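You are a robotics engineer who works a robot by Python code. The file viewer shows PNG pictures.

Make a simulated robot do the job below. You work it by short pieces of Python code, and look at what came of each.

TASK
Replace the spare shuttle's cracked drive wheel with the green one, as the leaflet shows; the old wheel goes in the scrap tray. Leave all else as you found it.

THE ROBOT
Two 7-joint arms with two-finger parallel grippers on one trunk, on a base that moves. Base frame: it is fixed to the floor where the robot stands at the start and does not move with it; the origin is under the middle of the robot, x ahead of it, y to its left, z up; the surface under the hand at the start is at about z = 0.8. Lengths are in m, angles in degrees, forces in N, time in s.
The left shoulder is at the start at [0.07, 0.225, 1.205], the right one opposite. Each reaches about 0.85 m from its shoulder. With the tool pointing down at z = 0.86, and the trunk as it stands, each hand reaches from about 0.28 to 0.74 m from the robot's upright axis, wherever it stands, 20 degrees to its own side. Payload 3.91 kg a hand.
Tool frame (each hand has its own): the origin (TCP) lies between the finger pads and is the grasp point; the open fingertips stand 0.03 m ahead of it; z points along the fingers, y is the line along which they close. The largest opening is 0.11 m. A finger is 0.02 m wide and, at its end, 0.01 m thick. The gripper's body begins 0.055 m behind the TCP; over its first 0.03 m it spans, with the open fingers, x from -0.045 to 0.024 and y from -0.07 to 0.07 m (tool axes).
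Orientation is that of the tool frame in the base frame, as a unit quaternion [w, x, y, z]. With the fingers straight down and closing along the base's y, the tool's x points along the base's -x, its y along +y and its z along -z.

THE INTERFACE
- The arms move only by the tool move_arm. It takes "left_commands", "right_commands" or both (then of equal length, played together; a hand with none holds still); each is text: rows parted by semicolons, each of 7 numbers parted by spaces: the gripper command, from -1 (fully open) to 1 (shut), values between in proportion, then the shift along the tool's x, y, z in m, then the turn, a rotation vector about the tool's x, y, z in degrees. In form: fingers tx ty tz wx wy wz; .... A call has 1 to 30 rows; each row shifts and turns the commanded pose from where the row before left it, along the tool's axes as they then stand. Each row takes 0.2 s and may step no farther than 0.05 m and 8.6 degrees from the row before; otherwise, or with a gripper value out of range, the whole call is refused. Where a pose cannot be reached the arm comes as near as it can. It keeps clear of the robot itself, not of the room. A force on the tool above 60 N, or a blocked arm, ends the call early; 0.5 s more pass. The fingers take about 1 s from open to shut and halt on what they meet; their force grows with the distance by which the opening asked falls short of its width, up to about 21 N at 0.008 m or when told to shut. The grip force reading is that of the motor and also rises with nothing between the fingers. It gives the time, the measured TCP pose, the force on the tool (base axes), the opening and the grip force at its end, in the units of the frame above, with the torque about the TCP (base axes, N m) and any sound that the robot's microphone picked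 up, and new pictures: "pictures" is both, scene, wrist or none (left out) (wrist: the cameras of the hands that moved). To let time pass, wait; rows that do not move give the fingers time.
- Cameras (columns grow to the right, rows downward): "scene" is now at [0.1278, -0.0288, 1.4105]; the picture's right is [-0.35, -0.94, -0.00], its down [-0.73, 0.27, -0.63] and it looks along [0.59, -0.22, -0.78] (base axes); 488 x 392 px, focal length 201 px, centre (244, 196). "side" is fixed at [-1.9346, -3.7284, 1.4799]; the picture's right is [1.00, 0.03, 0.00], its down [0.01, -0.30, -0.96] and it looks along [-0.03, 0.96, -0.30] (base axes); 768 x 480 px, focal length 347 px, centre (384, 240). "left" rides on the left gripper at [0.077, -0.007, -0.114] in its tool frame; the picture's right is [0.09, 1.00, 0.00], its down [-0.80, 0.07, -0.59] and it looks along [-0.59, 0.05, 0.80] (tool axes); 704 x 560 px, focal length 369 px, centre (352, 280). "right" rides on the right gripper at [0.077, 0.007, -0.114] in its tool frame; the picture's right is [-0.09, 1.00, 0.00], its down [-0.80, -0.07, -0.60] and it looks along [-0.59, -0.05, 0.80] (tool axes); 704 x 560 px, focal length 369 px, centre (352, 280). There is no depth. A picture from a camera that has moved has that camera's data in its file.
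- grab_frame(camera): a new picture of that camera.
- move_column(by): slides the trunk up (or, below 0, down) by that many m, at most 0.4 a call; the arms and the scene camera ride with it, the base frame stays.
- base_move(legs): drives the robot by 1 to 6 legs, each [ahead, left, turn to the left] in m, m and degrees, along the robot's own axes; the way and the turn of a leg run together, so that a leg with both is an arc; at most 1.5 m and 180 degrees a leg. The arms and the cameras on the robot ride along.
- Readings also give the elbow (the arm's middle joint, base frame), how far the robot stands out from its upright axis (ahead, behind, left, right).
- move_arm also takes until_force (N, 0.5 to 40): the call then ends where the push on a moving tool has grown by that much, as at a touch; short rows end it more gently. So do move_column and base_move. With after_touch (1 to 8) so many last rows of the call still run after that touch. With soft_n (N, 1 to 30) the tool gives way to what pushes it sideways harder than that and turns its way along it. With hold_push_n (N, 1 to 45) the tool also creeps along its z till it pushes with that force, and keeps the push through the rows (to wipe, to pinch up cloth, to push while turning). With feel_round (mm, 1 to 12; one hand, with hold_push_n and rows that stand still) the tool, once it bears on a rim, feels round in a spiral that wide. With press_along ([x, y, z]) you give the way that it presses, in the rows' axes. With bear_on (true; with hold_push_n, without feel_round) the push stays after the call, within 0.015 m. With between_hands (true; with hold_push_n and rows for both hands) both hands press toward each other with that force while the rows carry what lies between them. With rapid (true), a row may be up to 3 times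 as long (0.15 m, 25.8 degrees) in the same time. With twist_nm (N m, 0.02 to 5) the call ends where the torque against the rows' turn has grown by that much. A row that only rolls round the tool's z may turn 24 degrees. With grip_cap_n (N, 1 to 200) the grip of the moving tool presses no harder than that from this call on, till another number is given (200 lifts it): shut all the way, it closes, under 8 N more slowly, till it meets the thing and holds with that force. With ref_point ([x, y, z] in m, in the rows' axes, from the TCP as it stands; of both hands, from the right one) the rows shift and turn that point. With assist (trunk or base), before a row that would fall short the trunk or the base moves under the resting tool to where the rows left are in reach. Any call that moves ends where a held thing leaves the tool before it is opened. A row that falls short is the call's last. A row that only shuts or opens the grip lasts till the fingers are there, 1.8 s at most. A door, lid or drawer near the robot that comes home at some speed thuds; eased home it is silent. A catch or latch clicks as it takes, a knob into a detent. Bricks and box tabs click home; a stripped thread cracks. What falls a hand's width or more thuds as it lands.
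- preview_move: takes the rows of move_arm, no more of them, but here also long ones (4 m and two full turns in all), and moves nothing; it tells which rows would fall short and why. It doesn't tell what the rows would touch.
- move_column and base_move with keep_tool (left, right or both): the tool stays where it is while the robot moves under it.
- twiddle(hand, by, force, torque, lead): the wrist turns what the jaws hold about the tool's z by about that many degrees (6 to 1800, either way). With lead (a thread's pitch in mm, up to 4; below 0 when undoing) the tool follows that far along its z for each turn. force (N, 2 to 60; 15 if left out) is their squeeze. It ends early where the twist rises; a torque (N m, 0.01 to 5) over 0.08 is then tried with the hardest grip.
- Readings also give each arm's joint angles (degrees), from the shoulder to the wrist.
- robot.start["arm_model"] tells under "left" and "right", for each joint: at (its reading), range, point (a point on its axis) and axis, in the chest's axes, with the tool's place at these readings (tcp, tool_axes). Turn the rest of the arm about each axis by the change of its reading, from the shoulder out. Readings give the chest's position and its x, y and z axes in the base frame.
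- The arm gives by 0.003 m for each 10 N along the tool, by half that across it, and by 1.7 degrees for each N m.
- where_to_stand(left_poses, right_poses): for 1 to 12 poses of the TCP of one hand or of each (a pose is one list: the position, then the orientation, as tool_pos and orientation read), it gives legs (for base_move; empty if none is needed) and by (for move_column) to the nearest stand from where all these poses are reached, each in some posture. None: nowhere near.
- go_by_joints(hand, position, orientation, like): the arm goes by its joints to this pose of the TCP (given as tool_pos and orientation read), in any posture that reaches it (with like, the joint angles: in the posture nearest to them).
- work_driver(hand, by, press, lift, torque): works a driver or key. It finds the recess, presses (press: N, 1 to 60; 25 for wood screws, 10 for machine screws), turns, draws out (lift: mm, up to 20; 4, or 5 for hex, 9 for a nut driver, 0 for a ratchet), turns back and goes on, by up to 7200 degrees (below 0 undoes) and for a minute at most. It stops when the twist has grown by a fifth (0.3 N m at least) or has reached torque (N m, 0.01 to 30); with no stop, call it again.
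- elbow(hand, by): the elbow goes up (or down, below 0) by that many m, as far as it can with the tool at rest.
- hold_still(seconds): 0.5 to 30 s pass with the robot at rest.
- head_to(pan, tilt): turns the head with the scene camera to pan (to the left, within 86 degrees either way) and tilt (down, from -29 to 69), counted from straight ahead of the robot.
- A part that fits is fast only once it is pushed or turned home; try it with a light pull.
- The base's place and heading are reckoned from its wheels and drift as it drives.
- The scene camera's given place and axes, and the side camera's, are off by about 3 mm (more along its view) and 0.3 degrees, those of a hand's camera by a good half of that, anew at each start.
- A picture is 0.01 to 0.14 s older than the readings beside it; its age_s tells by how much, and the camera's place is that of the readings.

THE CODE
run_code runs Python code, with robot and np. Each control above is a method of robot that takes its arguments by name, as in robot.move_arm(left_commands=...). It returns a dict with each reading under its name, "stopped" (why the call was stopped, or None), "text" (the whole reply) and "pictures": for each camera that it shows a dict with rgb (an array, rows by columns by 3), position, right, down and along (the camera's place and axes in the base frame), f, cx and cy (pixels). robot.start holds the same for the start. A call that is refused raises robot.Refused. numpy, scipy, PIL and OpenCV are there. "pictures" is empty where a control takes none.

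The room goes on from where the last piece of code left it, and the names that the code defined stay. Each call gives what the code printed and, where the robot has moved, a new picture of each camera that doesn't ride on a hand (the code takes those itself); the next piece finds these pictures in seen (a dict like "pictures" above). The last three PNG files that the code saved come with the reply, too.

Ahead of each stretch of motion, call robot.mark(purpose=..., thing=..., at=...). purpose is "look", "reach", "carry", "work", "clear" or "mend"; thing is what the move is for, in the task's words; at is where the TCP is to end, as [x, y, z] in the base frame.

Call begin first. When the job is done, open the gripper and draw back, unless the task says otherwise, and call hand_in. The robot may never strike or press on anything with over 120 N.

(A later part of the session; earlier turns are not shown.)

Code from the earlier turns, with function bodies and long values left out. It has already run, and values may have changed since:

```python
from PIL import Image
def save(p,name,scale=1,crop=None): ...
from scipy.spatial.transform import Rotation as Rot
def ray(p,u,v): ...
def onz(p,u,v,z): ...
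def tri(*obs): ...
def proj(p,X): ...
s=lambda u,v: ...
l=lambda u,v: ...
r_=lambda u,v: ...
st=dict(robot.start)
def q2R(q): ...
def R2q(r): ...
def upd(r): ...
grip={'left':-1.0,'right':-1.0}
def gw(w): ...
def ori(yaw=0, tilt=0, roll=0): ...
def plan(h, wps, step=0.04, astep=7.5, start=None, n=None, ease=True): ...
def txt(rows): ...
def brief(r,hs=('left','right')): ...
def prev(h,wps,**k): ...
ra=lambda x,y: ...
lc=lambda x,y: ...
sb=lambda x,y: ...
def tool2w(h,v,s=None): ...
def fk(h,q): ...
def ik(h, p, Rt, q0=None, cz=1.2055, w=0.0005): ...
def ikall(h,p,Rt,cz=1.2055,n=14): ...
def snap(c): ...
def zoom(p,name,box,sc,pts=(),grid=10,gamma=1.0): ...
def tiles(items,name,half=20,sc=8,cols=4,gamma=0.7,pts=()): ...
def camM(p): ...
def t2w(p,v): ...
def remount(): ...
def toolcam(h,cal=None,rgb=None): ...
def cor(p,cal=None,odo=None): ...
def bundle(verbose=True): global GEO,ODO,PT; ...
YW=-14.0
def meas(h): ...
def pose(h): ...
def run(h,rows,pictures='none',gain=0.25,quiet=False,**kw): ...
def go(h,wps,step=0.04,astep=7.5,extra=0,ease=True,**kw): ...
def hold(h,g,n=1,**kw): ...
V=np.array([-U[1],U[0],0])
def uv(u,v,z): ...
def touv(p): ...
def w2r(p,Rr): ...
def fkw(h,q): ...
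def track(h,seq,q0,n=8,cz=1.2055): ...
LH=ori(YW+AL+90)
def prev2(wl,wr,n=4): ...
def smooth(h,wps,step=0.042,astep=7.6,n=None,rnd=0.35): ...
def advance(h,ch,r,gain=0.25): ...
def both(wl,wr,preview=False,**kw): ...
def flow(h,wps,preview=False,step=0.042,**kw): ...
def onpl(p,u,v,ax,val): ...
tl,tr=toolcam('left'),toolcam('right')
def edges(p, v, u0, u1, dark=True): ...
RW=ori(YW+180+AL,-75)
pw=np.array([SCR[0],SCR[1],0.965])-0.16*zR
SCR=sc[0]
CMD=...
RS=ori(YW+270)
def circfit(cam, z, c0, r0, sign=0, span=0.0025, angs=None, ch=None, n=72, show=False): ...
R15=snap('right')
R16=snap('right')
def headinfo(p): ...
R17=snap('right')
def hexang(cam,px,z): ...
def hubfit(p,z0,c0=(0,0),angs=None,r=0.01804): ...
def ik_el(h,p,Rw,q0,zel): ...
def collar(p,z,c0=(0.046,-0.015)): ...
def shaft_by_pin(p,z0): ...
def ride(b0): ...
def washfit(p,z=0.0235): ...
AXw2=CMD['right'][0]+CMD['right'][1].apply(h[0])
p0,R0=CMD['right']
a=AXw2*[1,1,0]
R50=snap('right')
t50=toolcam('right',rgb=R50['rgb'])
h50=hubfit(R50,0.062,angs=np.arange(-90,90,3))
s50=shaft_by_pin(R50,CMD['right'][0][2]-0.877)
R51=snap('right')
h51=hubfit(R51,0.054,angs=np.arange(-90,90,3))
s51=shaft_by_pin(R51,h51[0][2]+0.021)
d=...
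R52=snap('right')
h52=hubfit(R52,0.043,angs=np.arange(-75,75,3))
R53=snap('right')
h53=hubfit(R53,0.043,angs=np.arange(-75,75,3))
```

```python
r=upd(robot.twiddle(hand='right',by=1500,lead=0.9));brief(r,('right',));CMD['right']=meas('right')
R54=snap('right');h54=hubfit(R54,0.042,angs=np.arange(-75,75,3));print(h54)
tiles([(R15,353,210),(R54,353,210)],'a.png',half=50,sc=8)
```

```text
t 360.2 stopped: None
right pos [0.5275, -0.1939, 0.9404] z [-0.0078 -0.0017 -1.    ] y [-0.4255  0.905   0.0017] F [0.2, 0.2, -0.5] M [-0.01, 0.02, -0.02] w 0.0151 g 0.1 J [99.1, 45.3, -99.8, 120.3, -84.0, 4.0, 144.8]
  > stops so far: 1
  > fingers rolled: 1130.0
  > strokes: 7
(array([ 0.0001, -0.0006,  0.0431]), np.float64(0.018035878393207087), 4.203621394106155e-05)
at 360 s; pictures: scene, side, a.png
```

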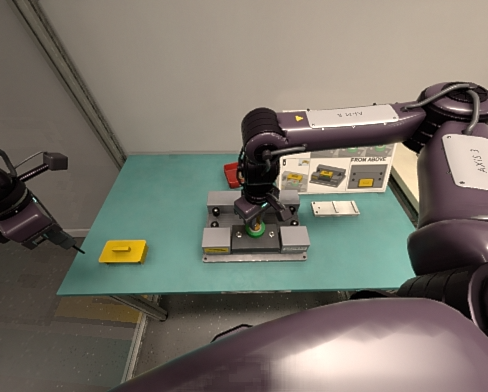

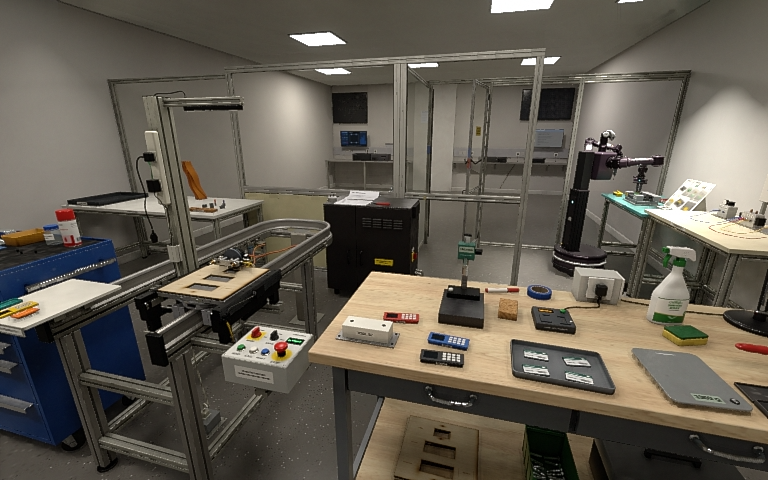

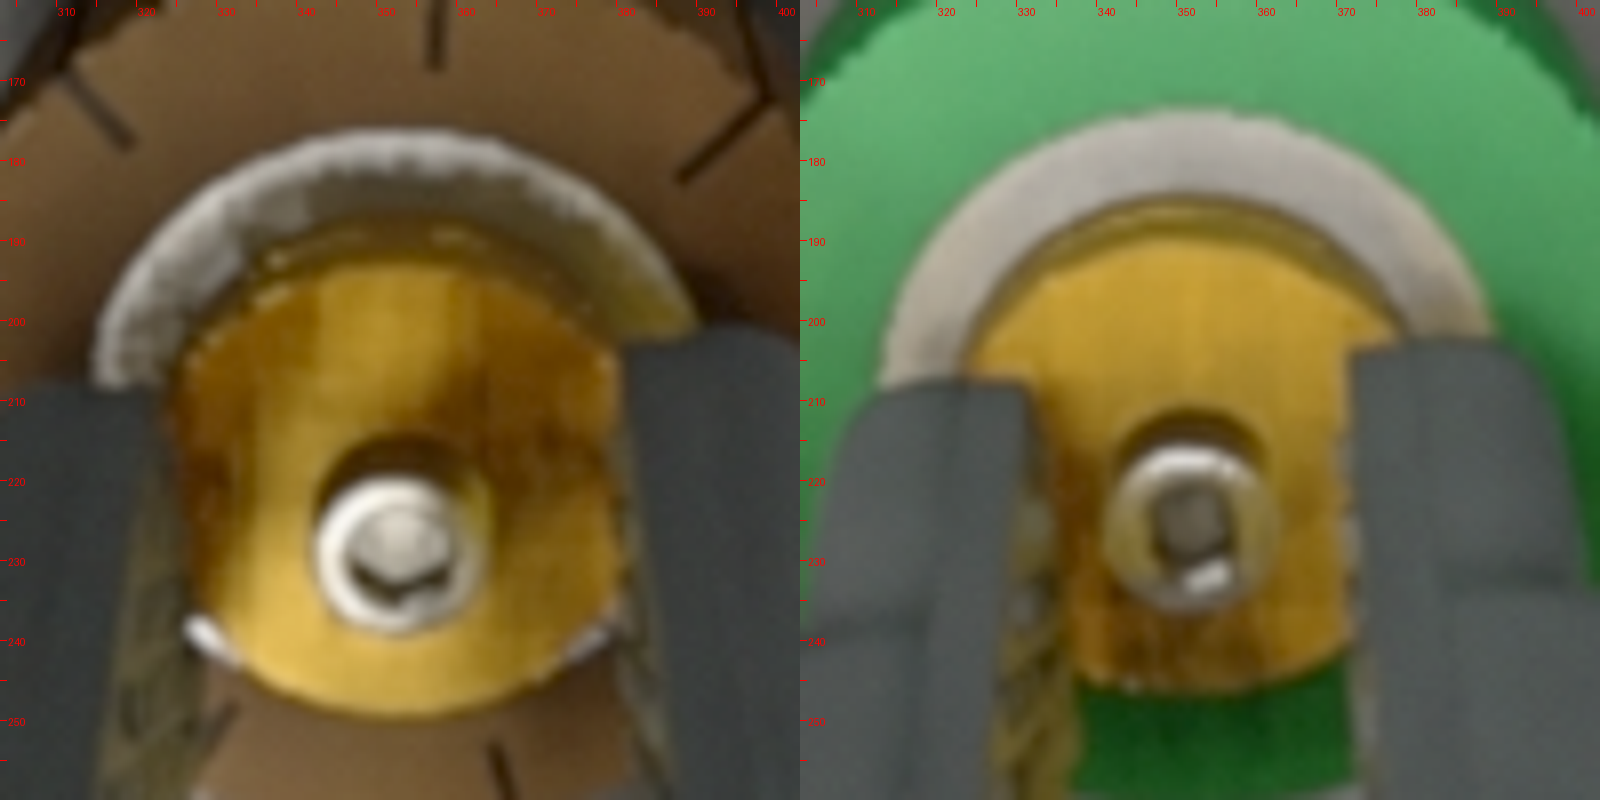

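```python
grip['right']=gw(0.016)
robot.mark(purpose='clear',thing='wheel screw',at=(CMD['right'][0]+[0,0,0.035]).tolist())
r=run('right',[[gw(0.018),0,0,-0.008,0,0,0],[gw(0.026),0,0,-0.017,0,0,0],[gw(0.03),0,0,-0.01,0,0,0]])
robot.mark(purpose='carry',thing='hex key',at=[SCR[0],SCR[1],0.997])
CMD['left']=meas('left');b0=np.array(st['robot x, y, heading'])
r=upd(robot.base_move(legs=[[-0.010,-0.057,-19.3]]));brief(r);print(st['robot x, y, heading']);ride(b0)
L15=snap('left');zoom(L15,'a.png',(300,150,410,250),8,gamma=0.8)
Rr0=CMD['right'][1];print(np.degrees(np.arctan2(-Rr0.apply([0,1,0])[0],Rr0.apply([0,1,0])[1]))-YW)
```

```text
t 361.2 stopped: None
right pos [0.5291, -0.1937, 0.9766] z [-0.0057  0.0069 -1.    ] y [-0.4329  0.9014  0.0087] F [-0.2, -0.1, -0.3] M [0.01, -0.02, -0.02] w 0.0301 g 0.0 J [106.8, 45.6, -102.0, 121.8, -83.6, 10.2, 145.2]
  > right joints allow a turn about the tool's z of: [20.0, -320.0]
  > stops so far: 1
   meas-cmd mm [1.3 0.1 1.2] deg [-0.4  -0.32 -0.47]
t 363.2 stopped: None
left pos [0.5723, 0.0038, 1.0607] z [ 0.0026 -0.0168 -0.9999] y [-0.9537 -0.3007  0.0026] F [0.0, 0.5, -0.4] M [-0.01, 0.0, 0.0] w 0.0047 g 20.9 J [147.1, 48.0, -136.7, 119.3, -72.2, 30.4, -87.1]
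right pos [0.4496, -0.3818, 0.9765] z [-0.0045  0.0098 -0.9999] y [-0.1058  0.9943  0.0102] F [-0.1, -0.2, -0.9] M [0.04, 0.01, -0.03] w 0.0301 g 0.0 J [106.8, 45.7, -101.9, 121.7, -83.6, 10.2, 145.1]
  > stops so far: 1
[0.1048, -0.1305, -14.0]
19.985896320489513
at 363 s; pictures: scene, side, a.png
```

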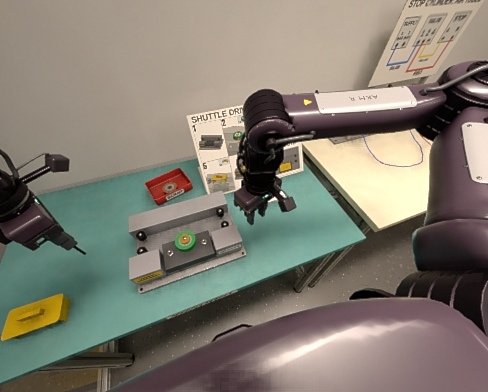

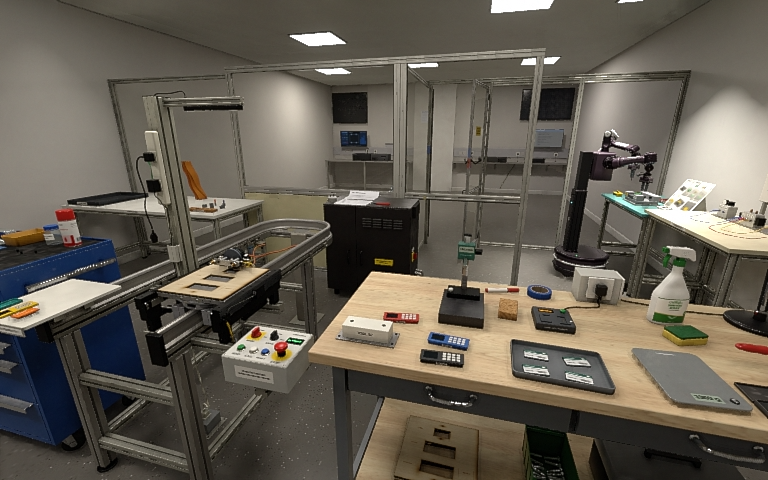

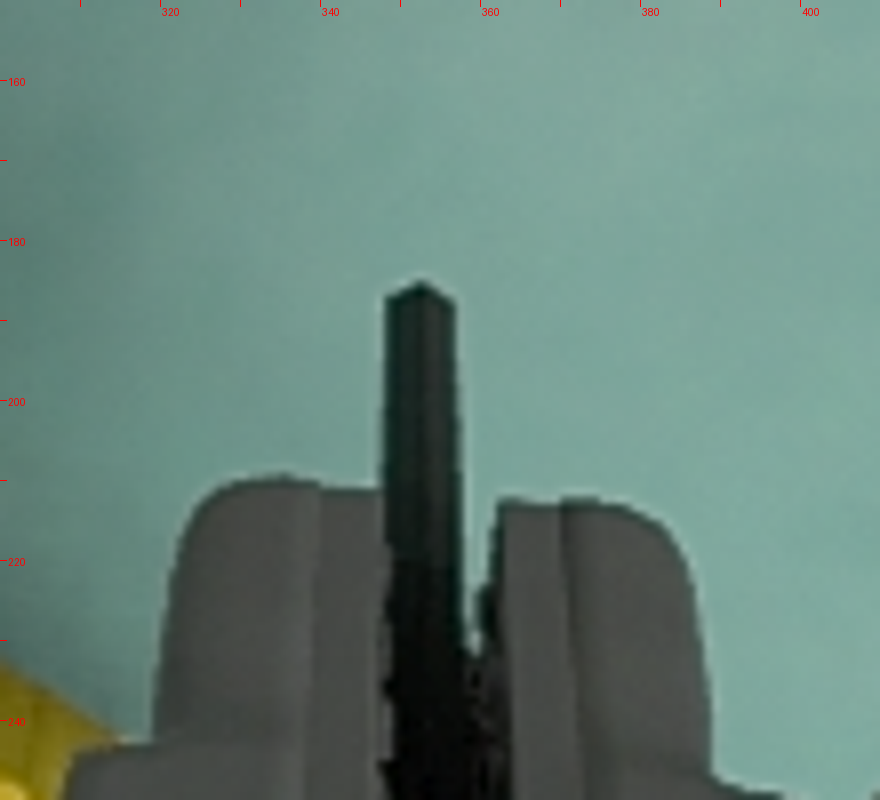

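```python
pL=np.array([SCR[0],SCR[1],1.006])-LH.apply([-0.0013,0.0003,0])
pr0,Rr0=CMD['right']
roll=[[grip['right'],0,0,0,0,0,-a] for a in(8,18,22,22,22,22,16)]
keep=dict(CMD)
CMD['right']=(pr0,Rr0*Rot.from_euler('z',-130,degrees=True))
rr=roll+smooth('right',[(0.5*(pr0+pw)+[0,0,0.005],ori(YW+210,-35),gw(0.045)),(pw,RW,gw(0.06))])
CMD.update(keep)
rl=smooth('left',[(pL+0.04*V+[0,0,0.035],LH),(pL,LH)],n=len(rr))
print(len(rr));t=robot.preview_move(left_commands=txt(rl),right_commands=txt(rr))['text'];print(t)
if 'every' in t and len(rr)<=30:
    r=upd(robot.move_arm(left_commands=txt(rl),right_commands=txt(rr),pictures='none'));advance('left',rl,r,0.4);advance('right',rr,r,0.4);brief(r)
    L16=snap('left');R55=snap('right')
    zoom(L16,'a.png',(310,135,395,225),10,gamma=0.8);zoom(R55,'b.png',(310,70,405,210),7,gamma=0.8)
```

```text
26
every row is in reach
   left meas-cmd mm [-1.1 -1.4 -0.1] deg [ 0.04 -0.25  0.08]
   right meas-cmd mm [-2.1 -1.8  0.3] deg [ 0.12  0.46 -0.02]
t 371.9 stopped: None
left pos [0.5272, -0.1993, 1.0059] z [-0.0032  0.0031 -1.    ] y [-0.5603 -0.8283 -0.0007] F [0.3, -1.1, -0.7] M [0.01, 0.02, -0.02] w 0.0047 g 20.9 J [124.4, 16.5, -117.1, 107.9, -64.5, 26.5, -20.5]
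right pos [0.4361, -0.3324, 0.9653] z [ 0.5395  0.8037 -0.251 ] y [ 0.8302 -0.5574 -0.0003] F [0.2, 0.4, 0.0] M [0.01, 0.03, 0.02] w 0.0599 g 0.1 J [-19.6, 33.0, 12.9, 128.3, -66.3, 10.5, -147.1]
  > left joints allow a turn about the tool's z of: [170.0, -190.0]
  > right joints allow a turn about the tool's z of: [320.0, -30.0]
  > stops so far: 1
at 372 s; pictures: scene, side, a.png, b.png
```

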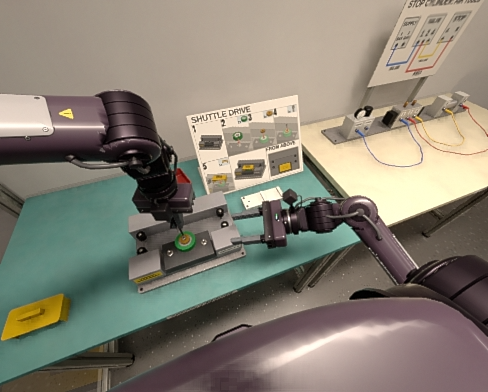

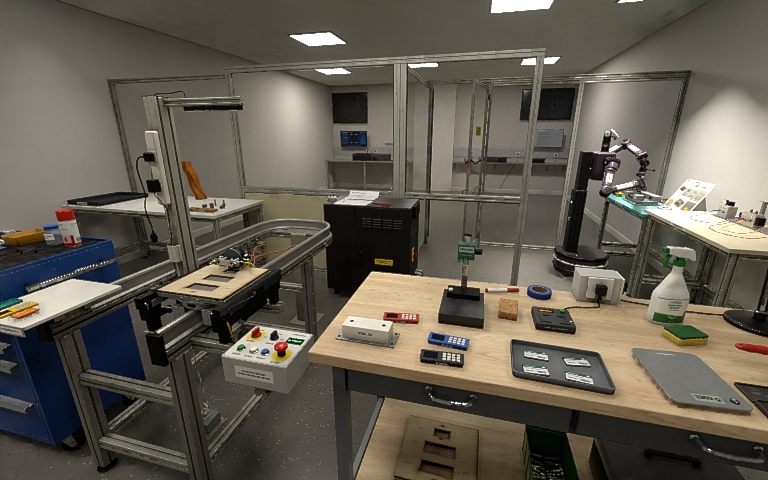

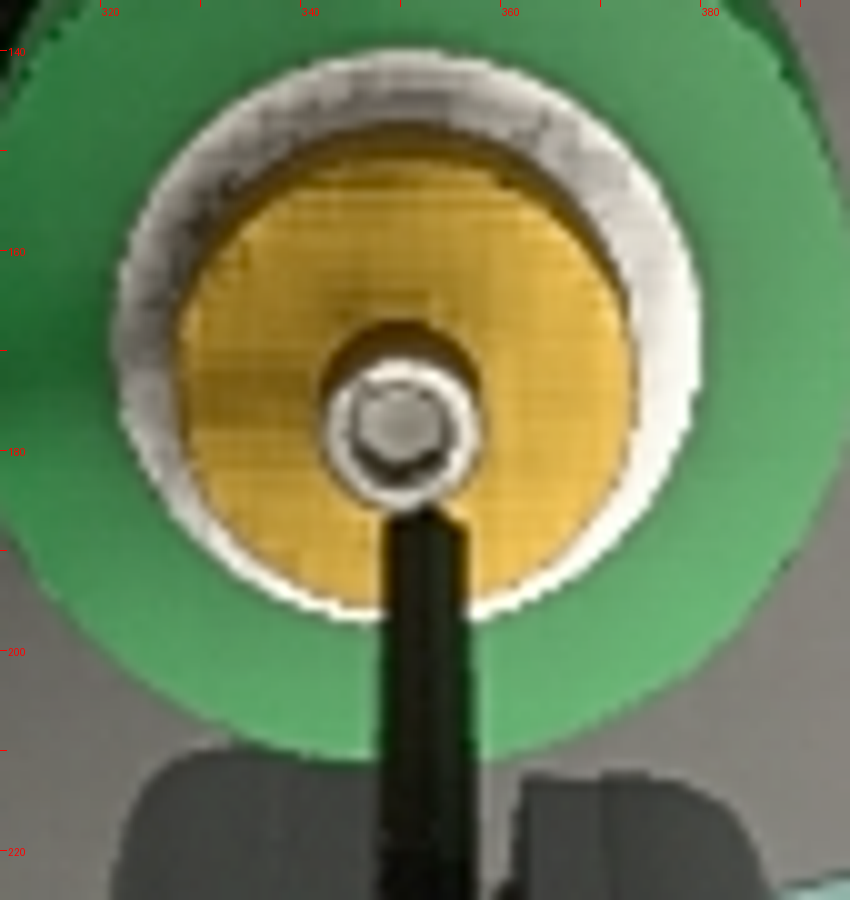

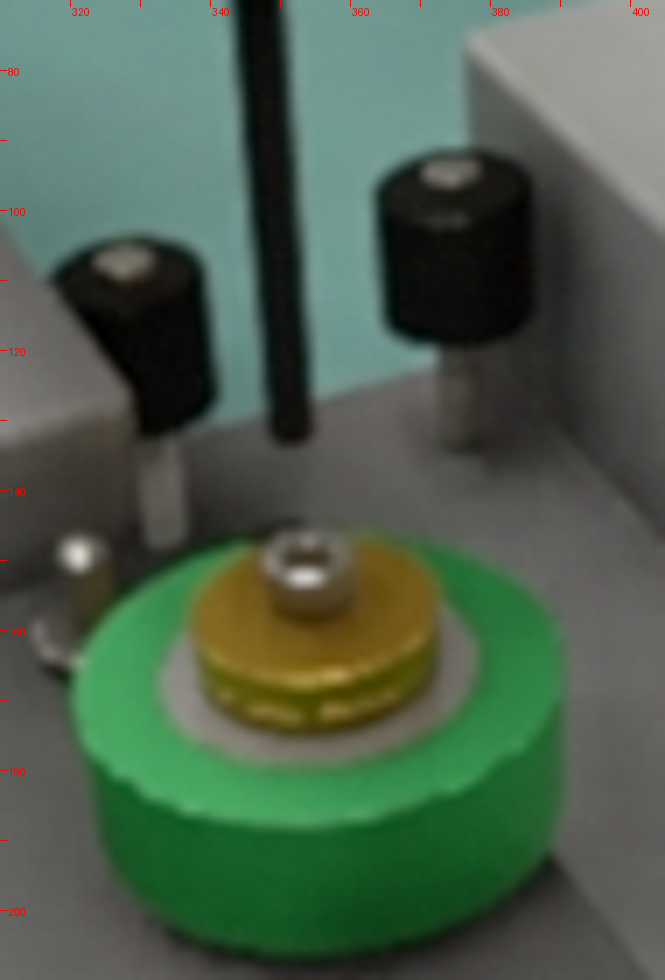

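```python
print('right elbow',touv(np.array(st['right_elbow'])),[touv(a).round(3) for a in fkw('right',st['right_joint angles'])[2]])
cl,cr=cor(L16),cor(R55)
tip=tri((cl,352.5,189.6),(cr,351.6,131.5));sc=tri((cl,350.2,178.2),(cr,353.6,149.3));print(tip,sc)
d=sc[0]-tip[0]+[0,0,0.006];print(d)
p0,R0=CMD['left']
robot.mark(purpose='work',thing='wheel screw',at=(p0+d-[0,0,0.009]).tolist())
r=go('left',[(p0+d,R0)],step=0.004,ease=False)
r=upd(robot.work_driver(hand='left',by=720,press=10,lift=5));brief(r,('left',));CMD['left']=meas('left')
L17=snap('left');R56=snap('right')
zoom(L17,'a.png',(280,110,430,260),6,gamma=0.8);zoom(R56,'b.png',(310,70,405,210),7,gamma=0.8)
```

```text
right elbow [ 0.1367 -0.4944  0.9646] [array([ 0.2  , -0.255,  1.208]), array([ 0.2  , -0.325,  1.208]), array([ 0.174, -0.374,  1.137]), array([ 0.134, -0.492,  0.967]), array([ 0.406, -0.449,  1.044]), array([ 0.436, -0.387,  1.014]), array([ 0.455, -0.337,  1.   ])]
(array([ 0.5262, -0.1978,  0.9272]), [4.2114543072956665e-05, 4.211454307291698e-05]) (array([ 0.5272, -0.1968,  0.9119]), [0.00015341828182969332, 0.00015341828182952372])
[ 0.001   0.001  -0.0093]
t 372.7 stopped: None
left pos [0.5292, -0.1973, 0.9967] z [-0.0032  0.0031 -1.    ] y [-0.5603 -0.8283 -0.0007] F [0.9, -1.0, -1.1] M [0.0, 0.04, 0.0] w 0.0047 g 20.8 J [123.4, 16.6, -117.8, 108.0, -63.9, 25.2, -20.6]
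  > left joints allow a turn about the tool's z of: [170.0, -200.0]
  > stops so far: 1
   meas-cmd mm [0.3 0.2 0. ] deg [ 0.03 -0.15  0.05]
t 410.4 stopped: the grip bears no more twist
left pos [0.5277, -0.1963, 0.9865] z [ 0.0134 -0.0096 -0.9999] y [-0.6842 -0.7293 -0.0022] F [1.0, 0.3, -0.8] M [0.06, -0.02, 0.09] w 0.0045 g 21.0 J [121.8, 17.5, -117.2, 109.3, -63.8, 22.0, -29.0]
  > stops so far: 1
  > turned: 42.0
  > stopped: the grip bears no more twist
at 410 s; pictures: scene, side, a.png, b.png
```

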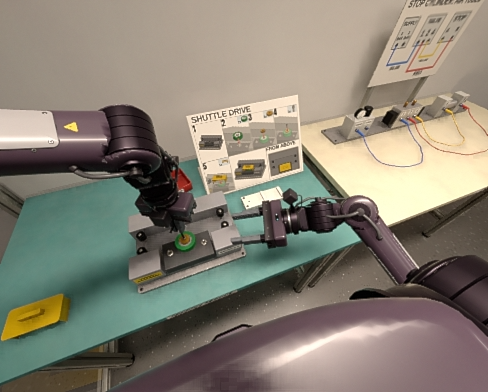

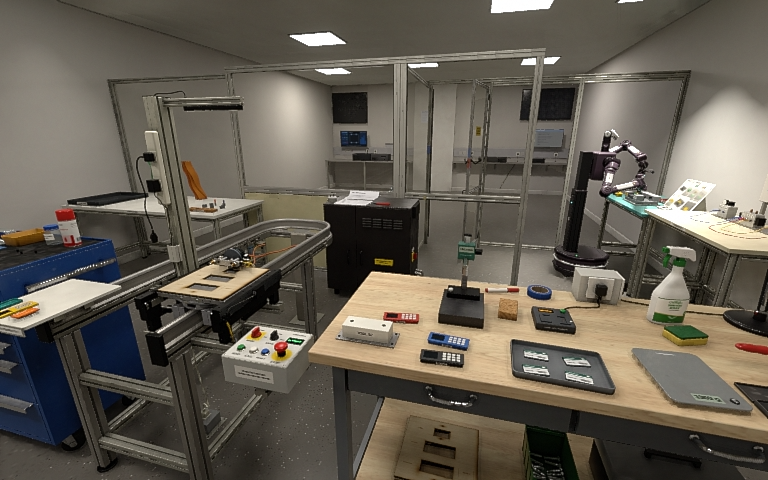

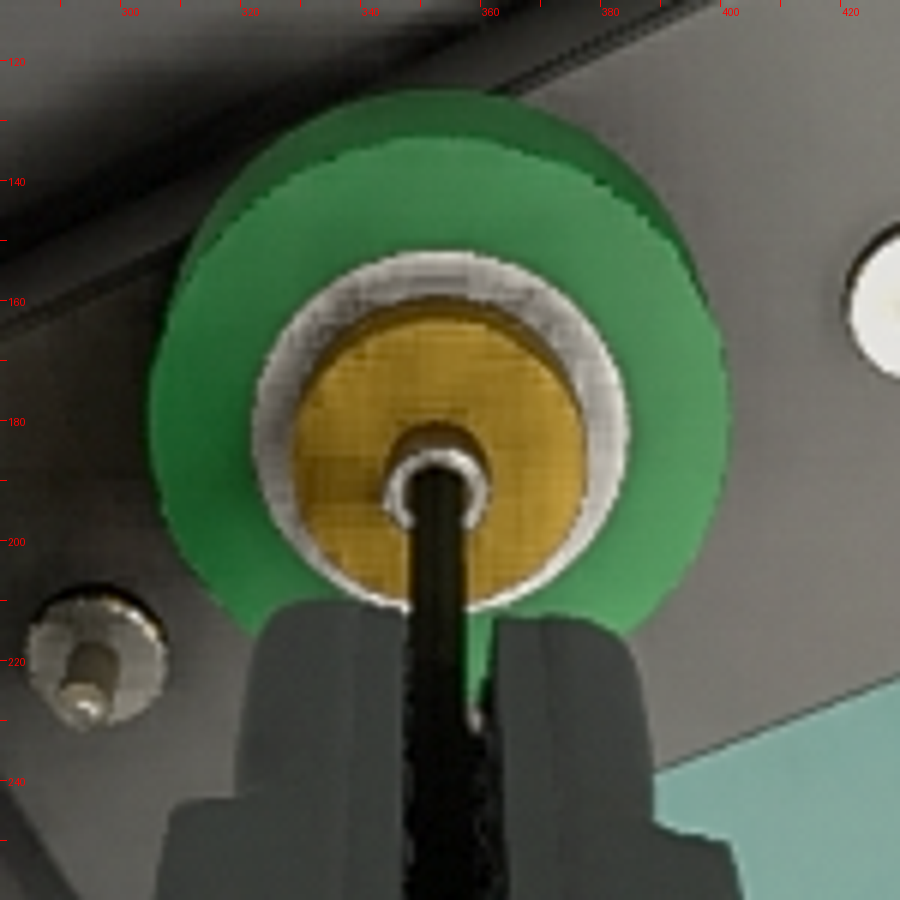

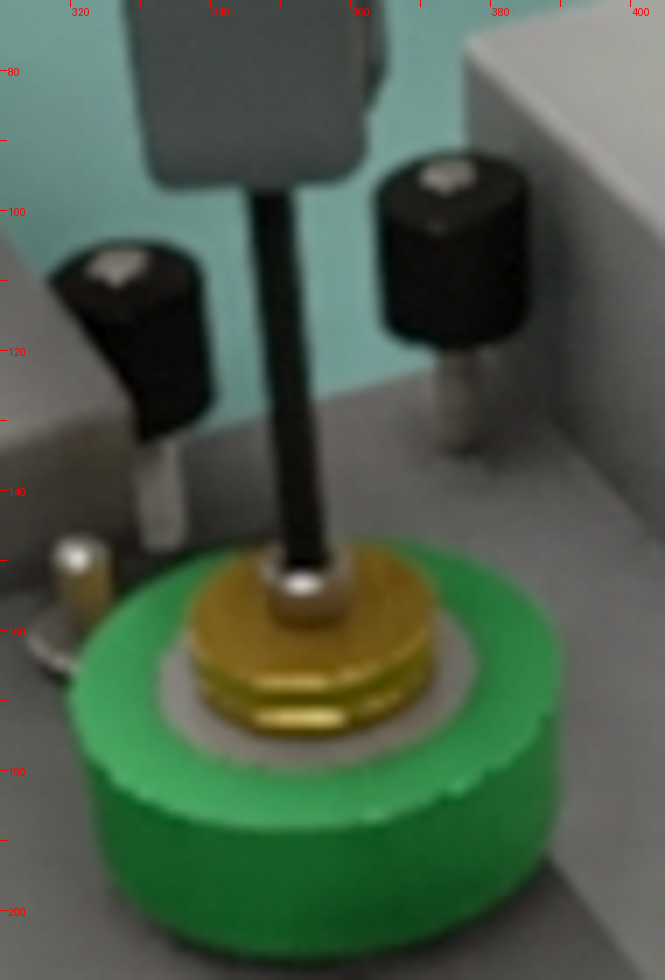

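```python
for k in range(2):
    r=run('left',[[1,0,0,0,0,0,1.5]]*3+[[1,0,0,0,0,0,0]]*2,twist_nm=0.35)
    if r['stopped'] or st['left_gripper_width']>0.0058: break
L18=snap('left');tiles([(L17,353,215),(L18,353,215)],'a.png',half=50,sc=8)
```

```text
t 411.5 stopped: None
left pos [0.5277, -0.1959, 0.9865] z [ 0.0177 -0.0143 -0.9997] y [-0.7359 -0.677  -0.0033] F [0.7, -2.2, 1.1] M [-0.06, 0.02, 0.22] w 0.0046 g 21.1 J [122.1, 17.6, -117.6, 109.7, -63.2, 21.8, -33.1]
  > left joints allow a turn about the tool's z of: [150.0, -210.0]
  > stops so far: 1
   meas-cmd mm [0.  0.4 0. ] deg [-0.    0.37 -0.29]
t 412.6 stopped: None
left pos [0.528, -0.1961, 0.9864] z [ 0.0144 -0.0115 -0.9998] y [-0.7863 -0.6178 -0.0043] F [-0.3, -1.2, 1.8] M [-0.02, 0.02, 0.21] w 0.0047 g 20.7 J [122.4, 17.3, -118.1, 109.3, -62.8, 22.4, -37.5]
  > left joints allow a turn about the tool's z of: [150.0, -210.0]
  > stops so far: 1
   meas-cmd mm [ 0.3  0.1 -0.1] deg [-0.03  0.03 -0.26]
at 413 s; pictures: scene, side, a.png
```

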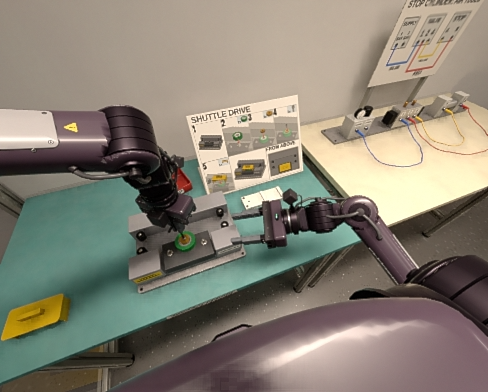

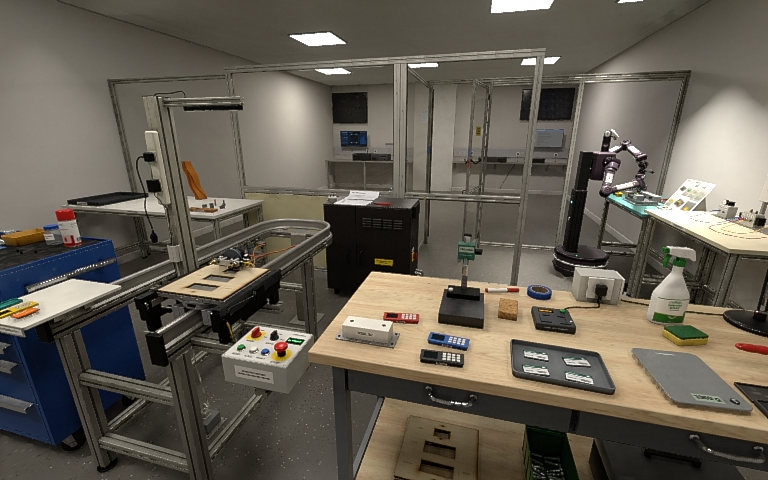

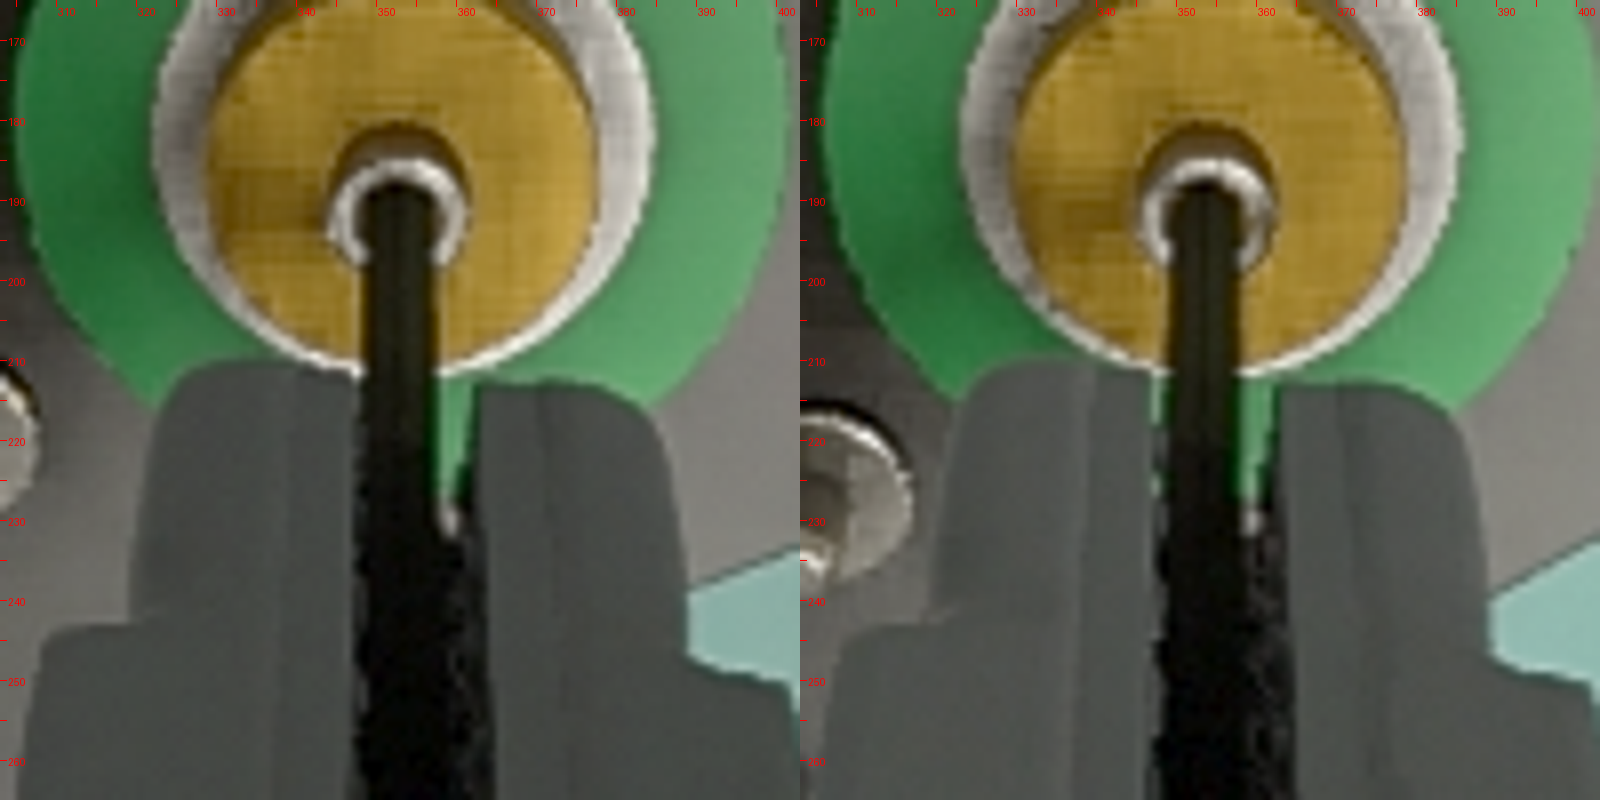

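```python
R57=snap('right')
ims=[zoom(p,None,(325,220,385,335),8,gamma=0.45) for p in(L16,L17,L18)]
c=Image.new('RGB',(ims[0].width*3,ims[0].height))
for i,m in enumerate(ims): c.paste(m,(i*m.width,0))
c.save('a.png')
ims=[zoom(p,None,(270,0,400,170),5.5,gamma=0.6) for p in(R56,R57)]
c=Image.new('RGB',(ims[0].width*2,ims[0].height))
for i,m in enumerate(ims): c.paste(m,(i*m.width,0))
c.save('b.png')
```

```text
at 413 s; pictures: a.png, b.png
```

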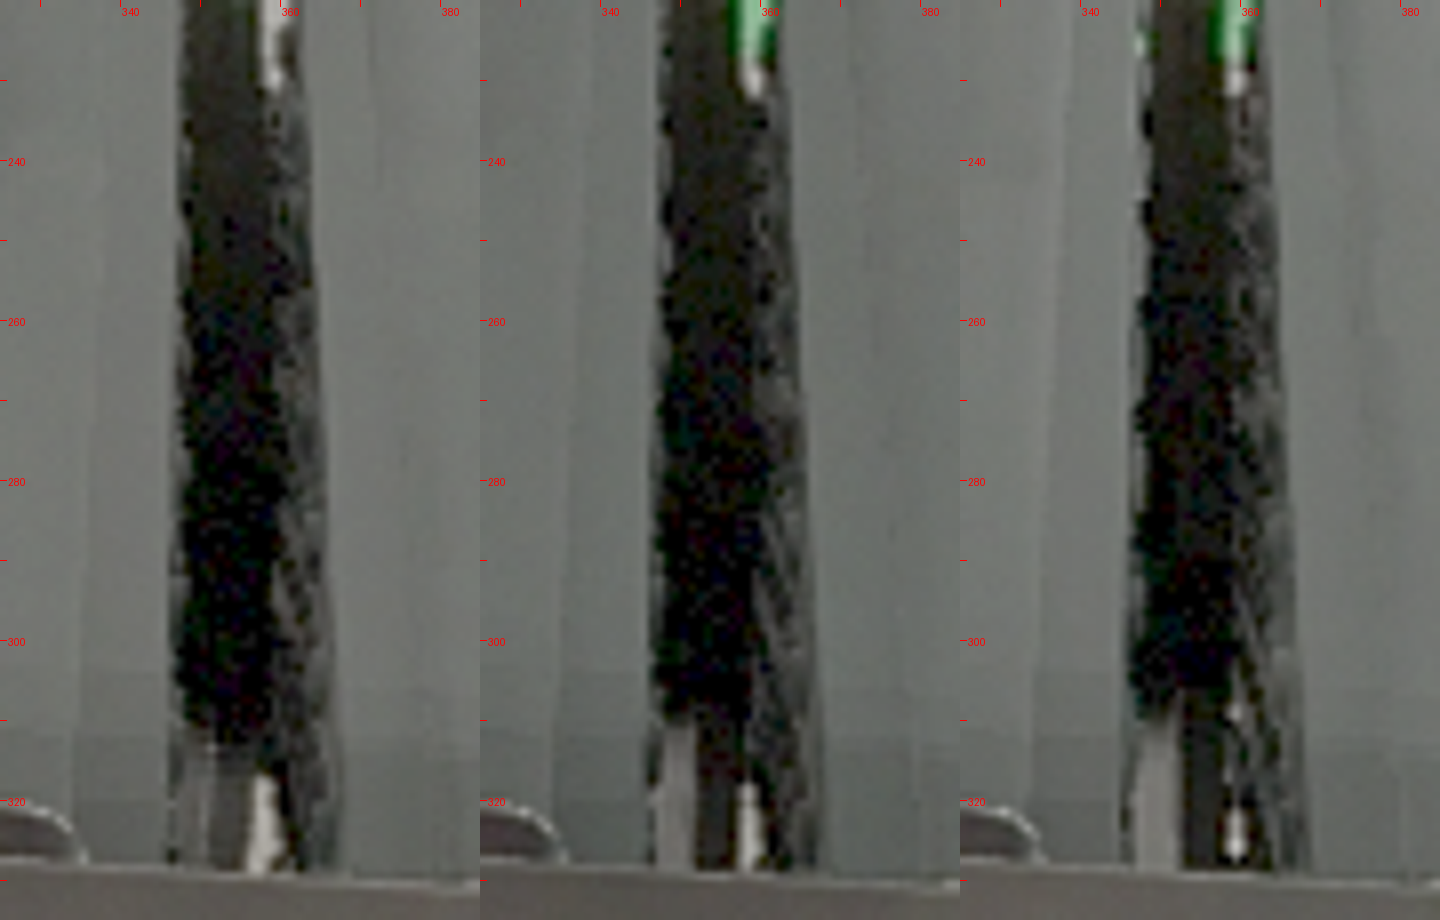

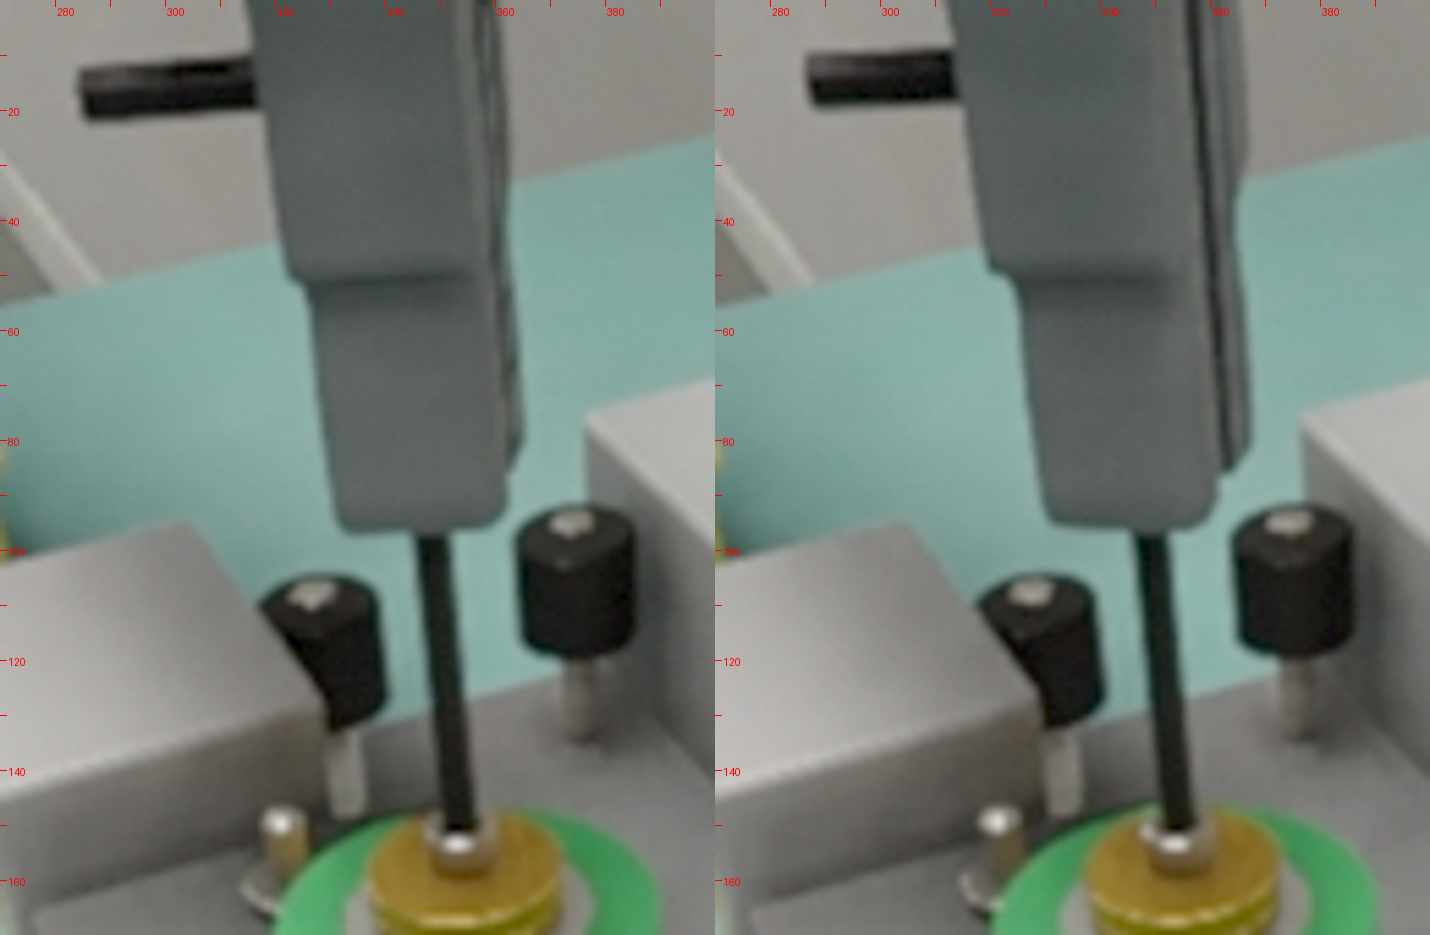

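```python
tot=0
for k in range(5):
    r=run('left',[[1,0,0,0,0,0,2.0]]*3+[[1,0,0,0,0,0,0]]*2,hold_push_n=7,ref_point=[-0.0013,0.0003,0.078],quiet=True);tot+=6
    p=snap('right');a=np.asarray(p['rgb'],float).mean(2)[2:30,270:312];m=a<0.5*np.median(a[:, :6]);cols=np.where(m.sum(0)>3)[0]
    print(tot,r['stopped'],'F',st['left_ft_force'],'M',st['left_moment'],'w',st['left_gripper_width'],'z',st['left_tool_pos'][2],'arm end u',270+cols[0] if len(cols) else None,[l for l in r['text'].split('\n') if 'heard' in l])
    if r['stopped'] or st['left_gripper_width']>0.0054 or abs(st['left_moment'][2])>0.31: break
L19=snap('left');R58=p
ims=[zoom(q,None,(270,0,400,170),5.5,gamma=0.6) for q in(R57,R58)]
c=Image.new('RGB',(ims[0].width*2,ims[0].height))
for i,m in enumerate(ims): c.paste(m,(i*m.width,0))
c.save('b.png')
```

```text
6 None F [-1.9, -0.7, 6.9] M [0.11, 0.04, 0.17] w 0.0049 z 0.9864 arm end u 289 []
12 None F [-1.3, -0.2, 6.1] M [0.18, -0.02, 0.26] w 0.0055 z 0.9864 arm end u 289 []
at 415 s; pictures: scene, side, b.png
```

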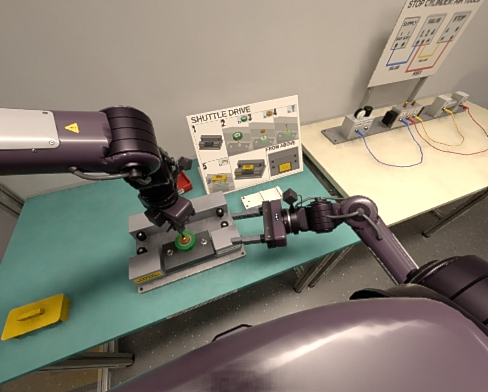

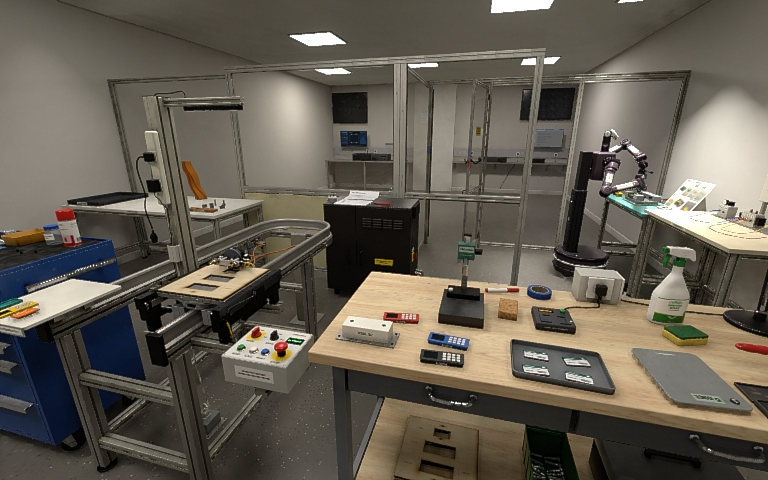

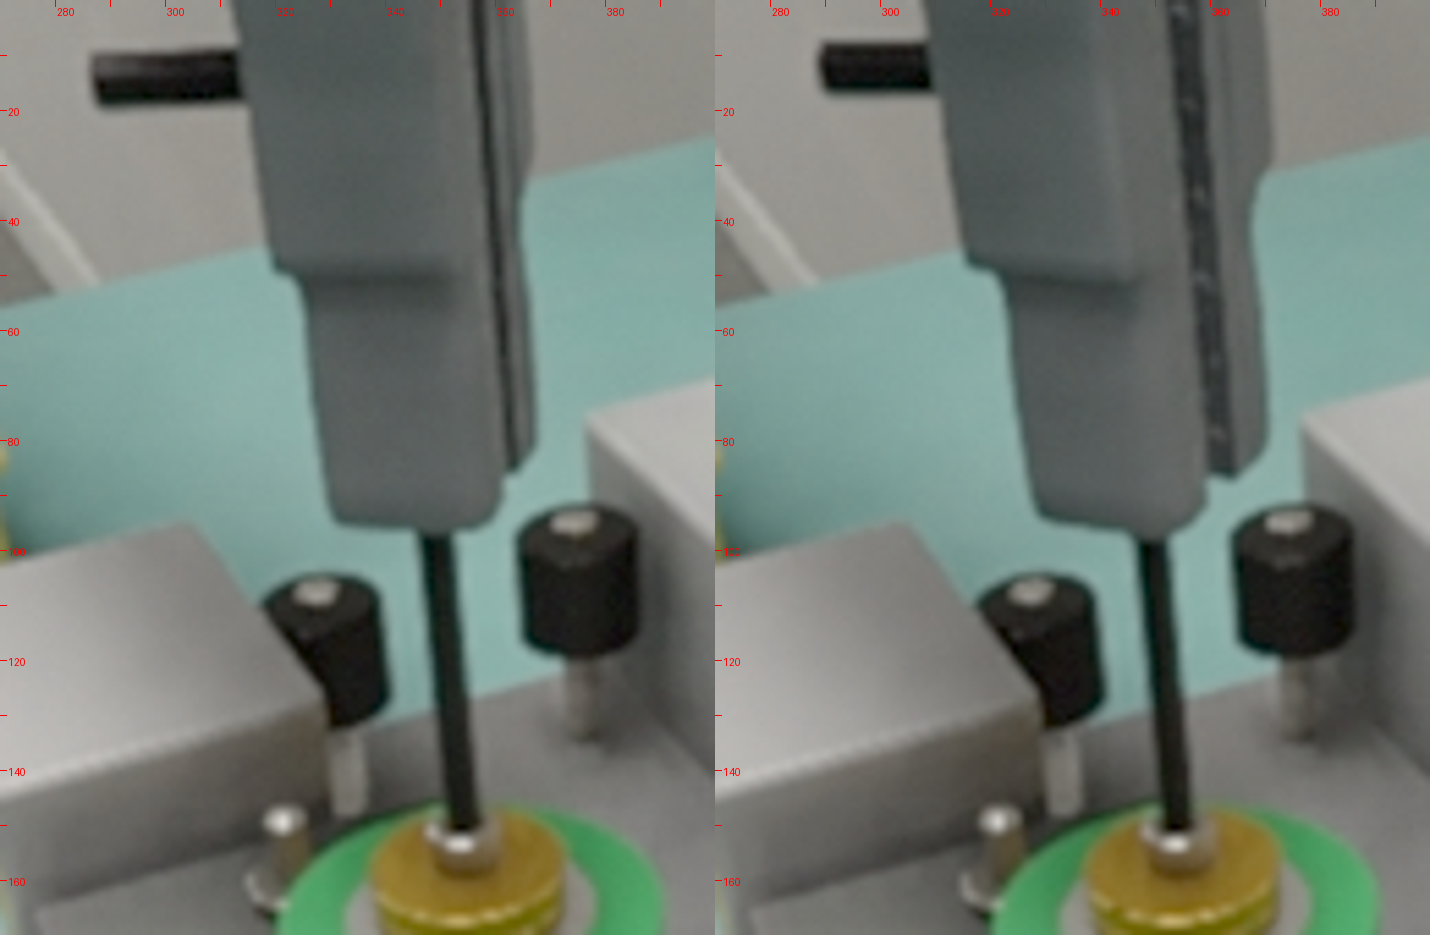

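```python
robot.mark(purpose='clear',thing='wheel screw',at=(CMD['left'][0]+[0,0,0.015]).tolist())
r=run('left',[[1,0,0,-0.0005,0,0,-3],[1,0,0,-0.0005,0,0,-3],[1,0,0,0,0,0,-2],[1,0,0,0,0,0,0],[1,0,0,0,0,0,0]],ref_point=[-0.0013,0.0003,0.078])
if abs(st['left_moment'][2])<0.13:
    r=run('left',[[1,0,0,-0.003,0,0,0]]*5,until_force=12)
L20=snap('left');R59=snap('right')
zoom(L20,'a.png',(310,135,395,225),10,gamma=0.8);zoom(R59,'b.png',(270,0,405,210),5,gamma=0.8)
```

```text
t 416.1 stopped: None
left pos [0.5278, -0.1961, 0.9864] z [ 0.0182 -0.0211 -0.9996] y [-0.831  -0.5562 -0.0034] F [0.3, -0.9, 6.5] M [0.02, 0.02, 0.07] w 0.0048 g 21.2 J [122.5, 17.6, -118.1, 109.7, -62.4, 21.9, -41.7]
  > left joints allow a turn about the tool's z of: [140.0, -220.0]
  > stops so far: 1
   meas-cmd mm [-0.1  0.2 -1. ] deg [-0.47  0.38  0.03]
t 417.4 stopped: stopped in row 4 (left hand): the force on the tool changed by as much as was asked; the commanded pose now lies on the row's line, as far along as the tool got
left pos [0.5275, -0.1962, 0.9865] z [ 0.0156 -0.0174 -0.9997] y [-0.831  -0.5562 -0.0033] F [0.5, -1.6, -0.8] M [-0.05, -0.03, 0.03] w 0.0047 g 21.0 J [122.4, 17.7, -117.9, 109.9, -62.6, 21.7, -41.4]
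  > left joints allow a turn about the tool's z of: [140.0, -220.0]
  > stops so far: 1
  > stopped in row 4 (left hand): the force on the tool changed by as much as was asked; the commanded pose now lies on the row's line, as far along as the tool got
   meas-cmd mm [ -0.   -0.2 -15.6] deg [-0.36  0.03  0.02]
at 417 s; pictures: scene, side, a.png, b.png
```

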